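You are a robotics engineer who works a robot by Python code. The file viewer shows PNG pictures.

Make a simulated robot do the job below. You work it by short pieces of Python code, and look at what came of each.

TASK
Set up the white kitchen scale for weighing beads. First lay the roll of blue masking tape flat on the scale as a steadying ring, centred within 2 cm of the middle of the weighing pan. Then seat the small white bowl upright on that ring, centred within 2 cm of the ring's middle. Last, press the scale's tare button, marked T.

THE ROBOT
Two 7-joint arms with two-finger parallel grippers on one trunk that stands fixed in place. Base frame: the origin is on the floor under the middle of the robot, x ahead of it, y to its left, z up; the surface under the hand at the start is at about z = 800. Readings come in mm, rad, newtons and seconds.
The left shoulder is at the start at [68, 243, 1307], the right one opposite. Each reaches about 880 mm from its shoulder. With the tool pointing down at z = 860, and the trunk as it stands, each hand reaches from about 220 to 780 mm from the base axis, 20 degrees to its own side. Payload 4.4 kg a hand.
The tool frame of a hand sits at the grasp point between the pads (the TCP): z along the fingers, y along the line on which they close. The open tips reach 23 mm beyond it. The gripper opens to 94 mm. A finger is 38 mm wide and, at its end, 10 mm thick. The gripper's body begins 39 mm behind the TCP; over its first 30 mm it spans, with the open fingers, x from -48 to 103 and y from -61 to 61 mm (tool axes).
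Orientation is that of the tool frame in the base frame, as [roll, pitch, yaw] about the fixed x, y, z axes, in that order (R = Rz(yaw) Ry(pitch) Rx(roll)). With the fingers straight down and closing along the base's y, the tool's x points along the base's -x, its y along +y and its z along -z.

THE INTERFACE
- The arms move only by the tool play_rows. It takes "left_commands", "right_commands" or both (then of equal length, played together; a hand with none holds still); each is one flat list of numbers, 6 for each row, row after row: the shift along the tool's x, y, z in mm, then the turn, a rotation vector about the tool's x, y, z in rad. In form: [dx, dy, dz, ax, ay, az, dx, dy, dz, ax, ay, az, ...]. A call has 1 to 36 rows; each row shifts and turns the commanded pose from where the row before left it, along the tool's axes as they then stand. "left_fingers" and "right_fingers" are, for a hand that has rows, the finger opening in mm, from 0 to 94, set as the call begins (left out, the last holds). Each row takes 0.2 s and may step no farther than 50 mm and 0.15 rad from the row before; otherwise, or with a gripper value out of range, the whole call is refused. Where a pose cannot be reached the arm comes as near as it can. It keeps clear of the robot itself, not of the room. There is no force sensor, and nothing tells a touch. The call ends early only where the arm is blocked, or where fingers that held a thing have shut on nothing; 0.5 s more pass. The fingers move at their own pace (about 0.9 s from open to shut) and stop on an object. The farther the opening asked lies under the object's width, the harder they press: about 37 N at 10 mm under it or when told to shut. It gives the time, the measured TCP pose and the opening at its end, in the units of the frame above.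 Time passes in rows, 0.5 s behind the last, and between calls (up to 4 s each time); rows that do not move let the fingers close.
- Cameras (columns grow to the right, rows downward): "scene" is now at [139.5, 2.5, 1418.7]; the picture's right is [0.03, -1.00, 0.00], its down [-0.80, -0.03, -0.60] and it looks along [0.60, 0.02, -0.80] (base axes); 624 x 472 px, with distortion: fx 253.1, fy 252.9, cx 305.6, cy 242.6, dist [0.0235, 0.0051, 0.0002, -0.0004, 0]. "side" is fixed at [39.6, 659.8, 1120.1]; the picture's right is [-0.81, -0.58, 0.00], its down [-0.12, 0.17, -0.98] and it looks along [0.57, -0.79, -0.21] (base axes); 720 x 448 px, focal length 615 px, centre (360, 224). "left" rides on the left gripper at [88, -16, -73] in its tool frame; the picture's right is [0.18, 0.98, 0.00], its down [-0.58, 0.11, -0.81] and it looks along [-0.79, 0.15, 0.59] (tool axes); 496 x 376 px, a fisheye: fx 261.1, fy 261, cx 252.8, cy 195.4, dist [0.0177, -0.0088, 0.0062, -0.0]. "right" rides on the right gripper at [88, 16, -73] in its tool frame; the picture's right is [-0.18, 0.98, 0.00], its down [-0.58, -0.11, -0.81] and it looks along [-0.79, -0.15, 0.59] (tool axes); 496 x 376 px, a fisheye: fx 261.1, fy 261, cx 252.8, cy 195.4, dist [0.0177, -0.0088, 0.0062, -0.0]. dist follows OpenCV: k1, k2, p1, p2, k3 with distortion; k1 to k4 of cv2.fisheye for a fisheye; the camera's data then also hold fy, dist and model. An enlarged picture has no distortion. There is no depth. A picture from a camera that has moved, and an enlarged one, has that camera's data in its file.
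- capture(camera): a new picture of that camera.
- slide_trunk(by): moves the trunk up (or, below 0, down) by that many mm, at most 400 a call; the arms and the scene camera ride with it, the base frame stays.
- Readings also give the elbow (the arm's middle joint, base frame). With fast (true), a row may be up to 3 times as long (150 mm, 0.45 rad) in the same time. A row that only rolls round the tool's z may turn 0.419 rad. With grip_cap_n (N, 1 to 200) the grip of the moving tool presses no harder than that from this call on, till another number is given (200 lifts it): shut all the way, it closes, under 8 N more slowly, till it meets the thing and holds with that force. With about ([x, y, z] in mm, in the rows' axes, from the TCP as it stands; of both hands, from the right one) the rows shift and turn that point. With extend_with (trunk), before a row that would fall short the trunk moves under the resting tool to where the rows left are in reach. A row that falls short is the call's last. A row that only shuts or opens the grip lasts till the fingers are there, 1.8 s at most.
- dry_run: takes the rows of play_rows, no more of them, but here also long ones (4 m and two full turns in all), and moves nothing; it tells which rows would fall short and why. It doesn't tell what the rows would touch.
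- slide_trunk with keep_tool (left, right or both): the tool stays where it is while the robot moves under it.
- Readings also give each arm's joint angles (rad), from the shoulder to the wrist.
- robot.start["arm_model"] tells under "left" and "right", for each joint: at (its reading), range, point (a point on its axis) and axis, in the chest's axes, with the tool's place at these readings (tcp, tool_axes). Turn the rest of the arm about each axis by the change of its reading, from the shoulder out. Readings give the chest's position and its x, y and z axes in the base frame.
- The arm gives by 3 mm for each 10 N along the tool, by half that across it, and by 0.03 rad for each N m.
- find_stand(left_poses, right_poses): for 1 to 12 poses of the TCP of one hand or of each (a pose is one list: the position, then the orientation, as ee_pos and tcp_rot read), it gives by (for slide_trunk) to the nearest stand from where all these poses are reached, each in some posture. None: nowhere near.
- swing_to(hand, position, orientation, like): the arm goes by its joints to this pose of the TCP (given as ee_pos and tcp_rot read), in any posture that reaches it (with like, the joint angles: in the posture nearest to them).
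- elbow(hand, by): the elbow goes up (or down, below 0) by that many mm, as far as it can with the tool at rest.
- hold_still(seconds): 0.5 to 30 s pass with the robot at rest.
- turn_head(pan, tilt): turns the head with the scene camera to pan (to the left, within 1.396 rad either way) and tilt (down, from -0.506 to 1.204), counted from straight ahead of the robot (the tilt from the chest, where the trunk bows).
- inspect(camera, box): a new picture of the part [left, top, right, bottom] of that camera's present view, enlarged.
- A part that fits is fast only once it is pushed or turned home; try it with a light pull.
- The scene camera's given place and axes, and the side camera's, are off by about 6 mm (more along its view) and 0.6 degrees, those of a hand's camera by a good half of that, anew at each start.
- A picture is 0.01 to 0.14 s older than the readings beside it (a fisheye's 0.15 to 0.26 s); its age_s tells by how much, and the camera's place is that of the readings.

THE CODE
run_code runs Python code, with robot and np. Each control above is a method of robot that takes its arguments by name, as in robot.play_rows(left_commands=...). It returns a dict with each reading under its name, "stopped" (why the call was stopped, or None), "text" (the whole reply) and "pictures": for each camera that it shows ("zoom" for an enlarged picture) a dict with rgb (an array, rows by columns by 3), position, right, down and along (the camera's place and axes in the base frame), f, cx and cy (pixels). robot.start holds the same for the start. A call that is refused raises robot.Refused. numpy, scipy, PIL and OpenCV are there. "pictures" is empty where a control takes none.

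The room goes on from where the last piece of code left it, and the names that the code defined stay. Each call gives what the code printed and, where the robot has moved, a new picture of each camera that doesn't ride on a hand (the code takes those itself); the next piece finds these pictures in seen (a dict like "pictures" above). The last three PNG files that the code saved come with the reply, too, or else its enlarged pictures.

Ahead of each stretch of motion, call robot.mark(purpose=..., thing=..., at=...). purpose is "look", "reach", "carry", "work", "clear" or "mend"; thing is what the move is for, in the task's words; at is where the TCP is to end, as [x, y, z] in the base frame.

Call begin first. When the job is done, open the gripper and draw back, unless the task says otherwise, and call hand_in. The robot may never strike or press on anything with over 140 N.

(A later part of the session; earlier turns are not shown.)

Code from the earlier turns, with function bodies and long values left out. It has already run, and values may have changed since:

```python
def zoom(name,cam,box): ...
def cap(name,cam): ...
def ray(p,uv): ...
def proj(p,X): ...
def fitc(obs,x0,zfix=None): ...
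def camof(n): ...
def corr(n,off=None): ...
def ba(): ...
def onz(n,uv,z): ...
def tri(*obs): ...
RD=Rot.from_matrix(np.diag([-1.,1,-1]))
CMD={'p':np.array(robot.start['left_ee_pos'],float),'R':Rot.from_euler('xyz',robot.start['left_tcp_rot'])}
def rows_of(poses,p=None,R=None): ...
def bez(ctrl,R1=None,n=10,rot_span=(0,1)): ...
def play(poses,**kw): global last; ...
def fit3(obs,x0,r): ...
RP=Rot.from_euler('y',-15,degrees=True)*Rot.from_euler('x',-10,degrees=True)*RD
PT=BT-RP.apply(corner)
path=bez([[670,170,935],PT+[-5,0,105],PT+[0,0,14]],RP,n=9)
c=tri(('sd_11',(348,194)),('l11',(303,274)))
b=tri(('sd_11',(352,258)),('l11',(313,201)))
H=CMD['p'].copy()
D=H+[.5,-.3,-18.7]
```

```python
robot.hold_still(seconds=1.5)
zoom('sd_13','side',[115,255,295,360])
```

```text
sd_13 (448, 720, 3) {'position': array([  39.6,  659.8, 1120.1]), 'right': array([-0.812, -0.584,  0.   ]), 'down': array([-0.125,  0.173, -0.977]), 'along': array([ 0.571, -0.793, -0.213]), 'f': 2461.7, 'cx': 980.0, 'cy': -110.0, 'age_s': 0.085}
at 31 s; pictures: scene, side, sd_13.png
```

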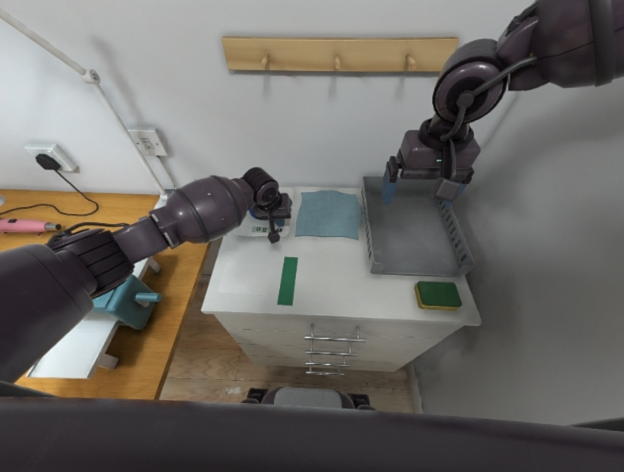

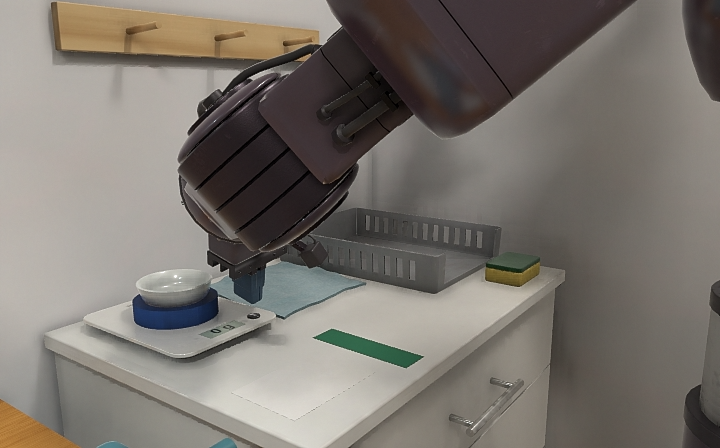

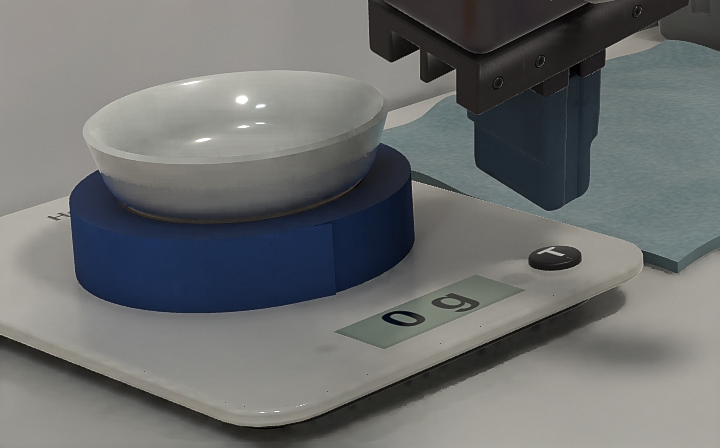

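```python
robot.mark(purpose='clear',thing="scale's tare button",at=[535,250,1000])
play(bez([[585,105,950],[535,250,1000]],RD,n=9),left_fingers=94)
zoom('sd_14','side',[70,245,290,375])
zoom('sc_14','scene',[224,170,304,246])
```

```text
stopped None cmd [ 535.  250. 1000.] pos [535.0, 250.1, 1000.7] [-3.139, 0.0, -3.141] open 93.6 elbow [291.2, 495.8, 1144.2] [0.707, 0.904, -0.764, 1.833, 1.129, -1.663, 0.873]
sd_14 (448, 720, 3) {'position': array([  39.6,  659.8, 1120.1]), 'right': array([-0.812, -0.584,  0.   ]), 'down': array([-0.125,  0.173, -0.977]), 'along': array([ 0.571, -0.793, -0.213]), 'f': 2014.2, 'cx': 949.1, 'cy': -57.5, 'age_s': 0.083}
sc_14 (471, 624, 3) {'position': array([ 139.4,    2.5, 1418.8]), 'right': array([ 0.032, -1.   ,  0.   ]), 'down': array([-0.801, -0.026, -0.599]), 'along': array([ 0.598,  0.019, -0.801]), 'f': 1570.8, 'cx': 569.5, 'cy': 450.1, 'age_s': 0.076}
at 33 s; pictures: scene, side, sd_14.png, sc_14.png
```

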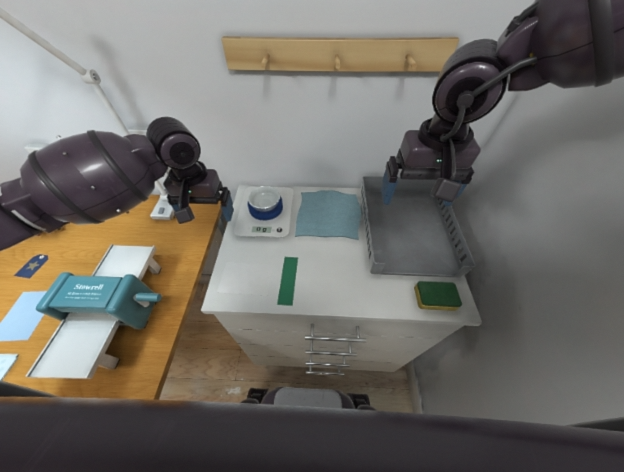

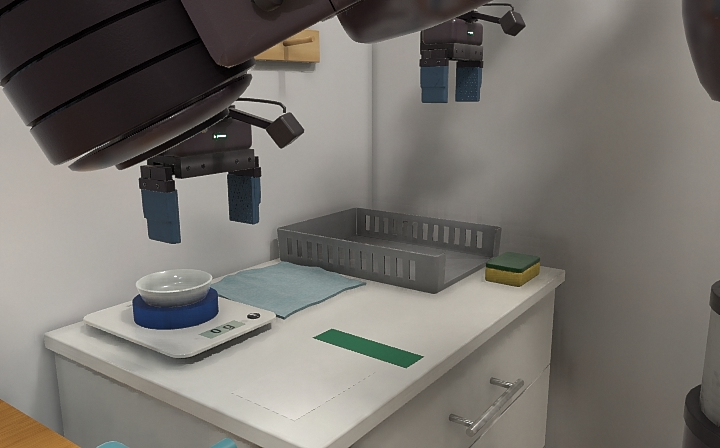

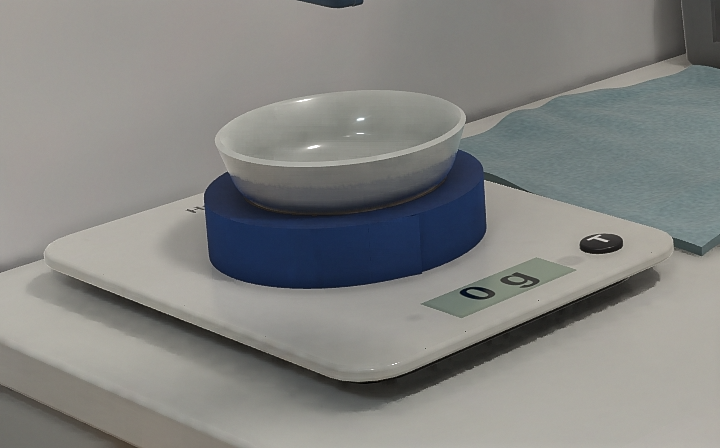

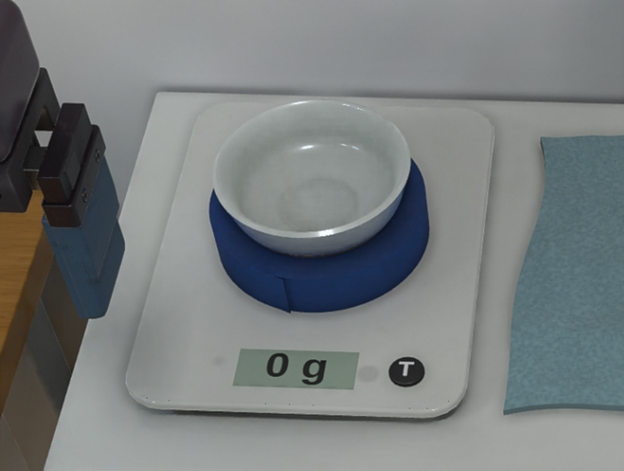

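```python
print('bowl',fit3([('sc_14',[(318,100),(411,163),(305,238),(213,178)]),('sd_14',[(215,142),(466,117),(365,90),(310,167)])],[718,158,865],50.1))
print('ring top',fitc([('sc_14',[(209,210),(427,197),(287,278)]),('sd_14',[(204,197),(484,170),(420,213)])],[718,158,840.6,56],840.6))
print('ring foot',fitc([('sc_14',[(315,312),(429,232),(240,291)]),('sd_14',[(315,288),(209,252),(486,226)])],[718,158,816,56],816))
E=[onz('sc_14',uv,816) for uv in[(162,240),(482,250),(440,107),(300,408)]]
print('pan',(E[2][0]+E[3][0])/2,(E[0][1]+E[1][1])/2)
```

```text
bowl (array([718.368, 158.54 , 864.722,  -0.003,   0.018]), np.float64(0.3788789152508798))
ring top (array([718.877, 158.517, 842.784,  56.37 ]), np.float64(0.3587923264615611))
ring foot (array([718.644, 159.243, 818.144,  56.21 ]), np.float64(0.6013215519059543))
pan 710.6112538168022 158.82094274478655
at 33 s; pictures: none, as the robot has not moved
```

Request:
hand_in()

```text
Handed in.
```

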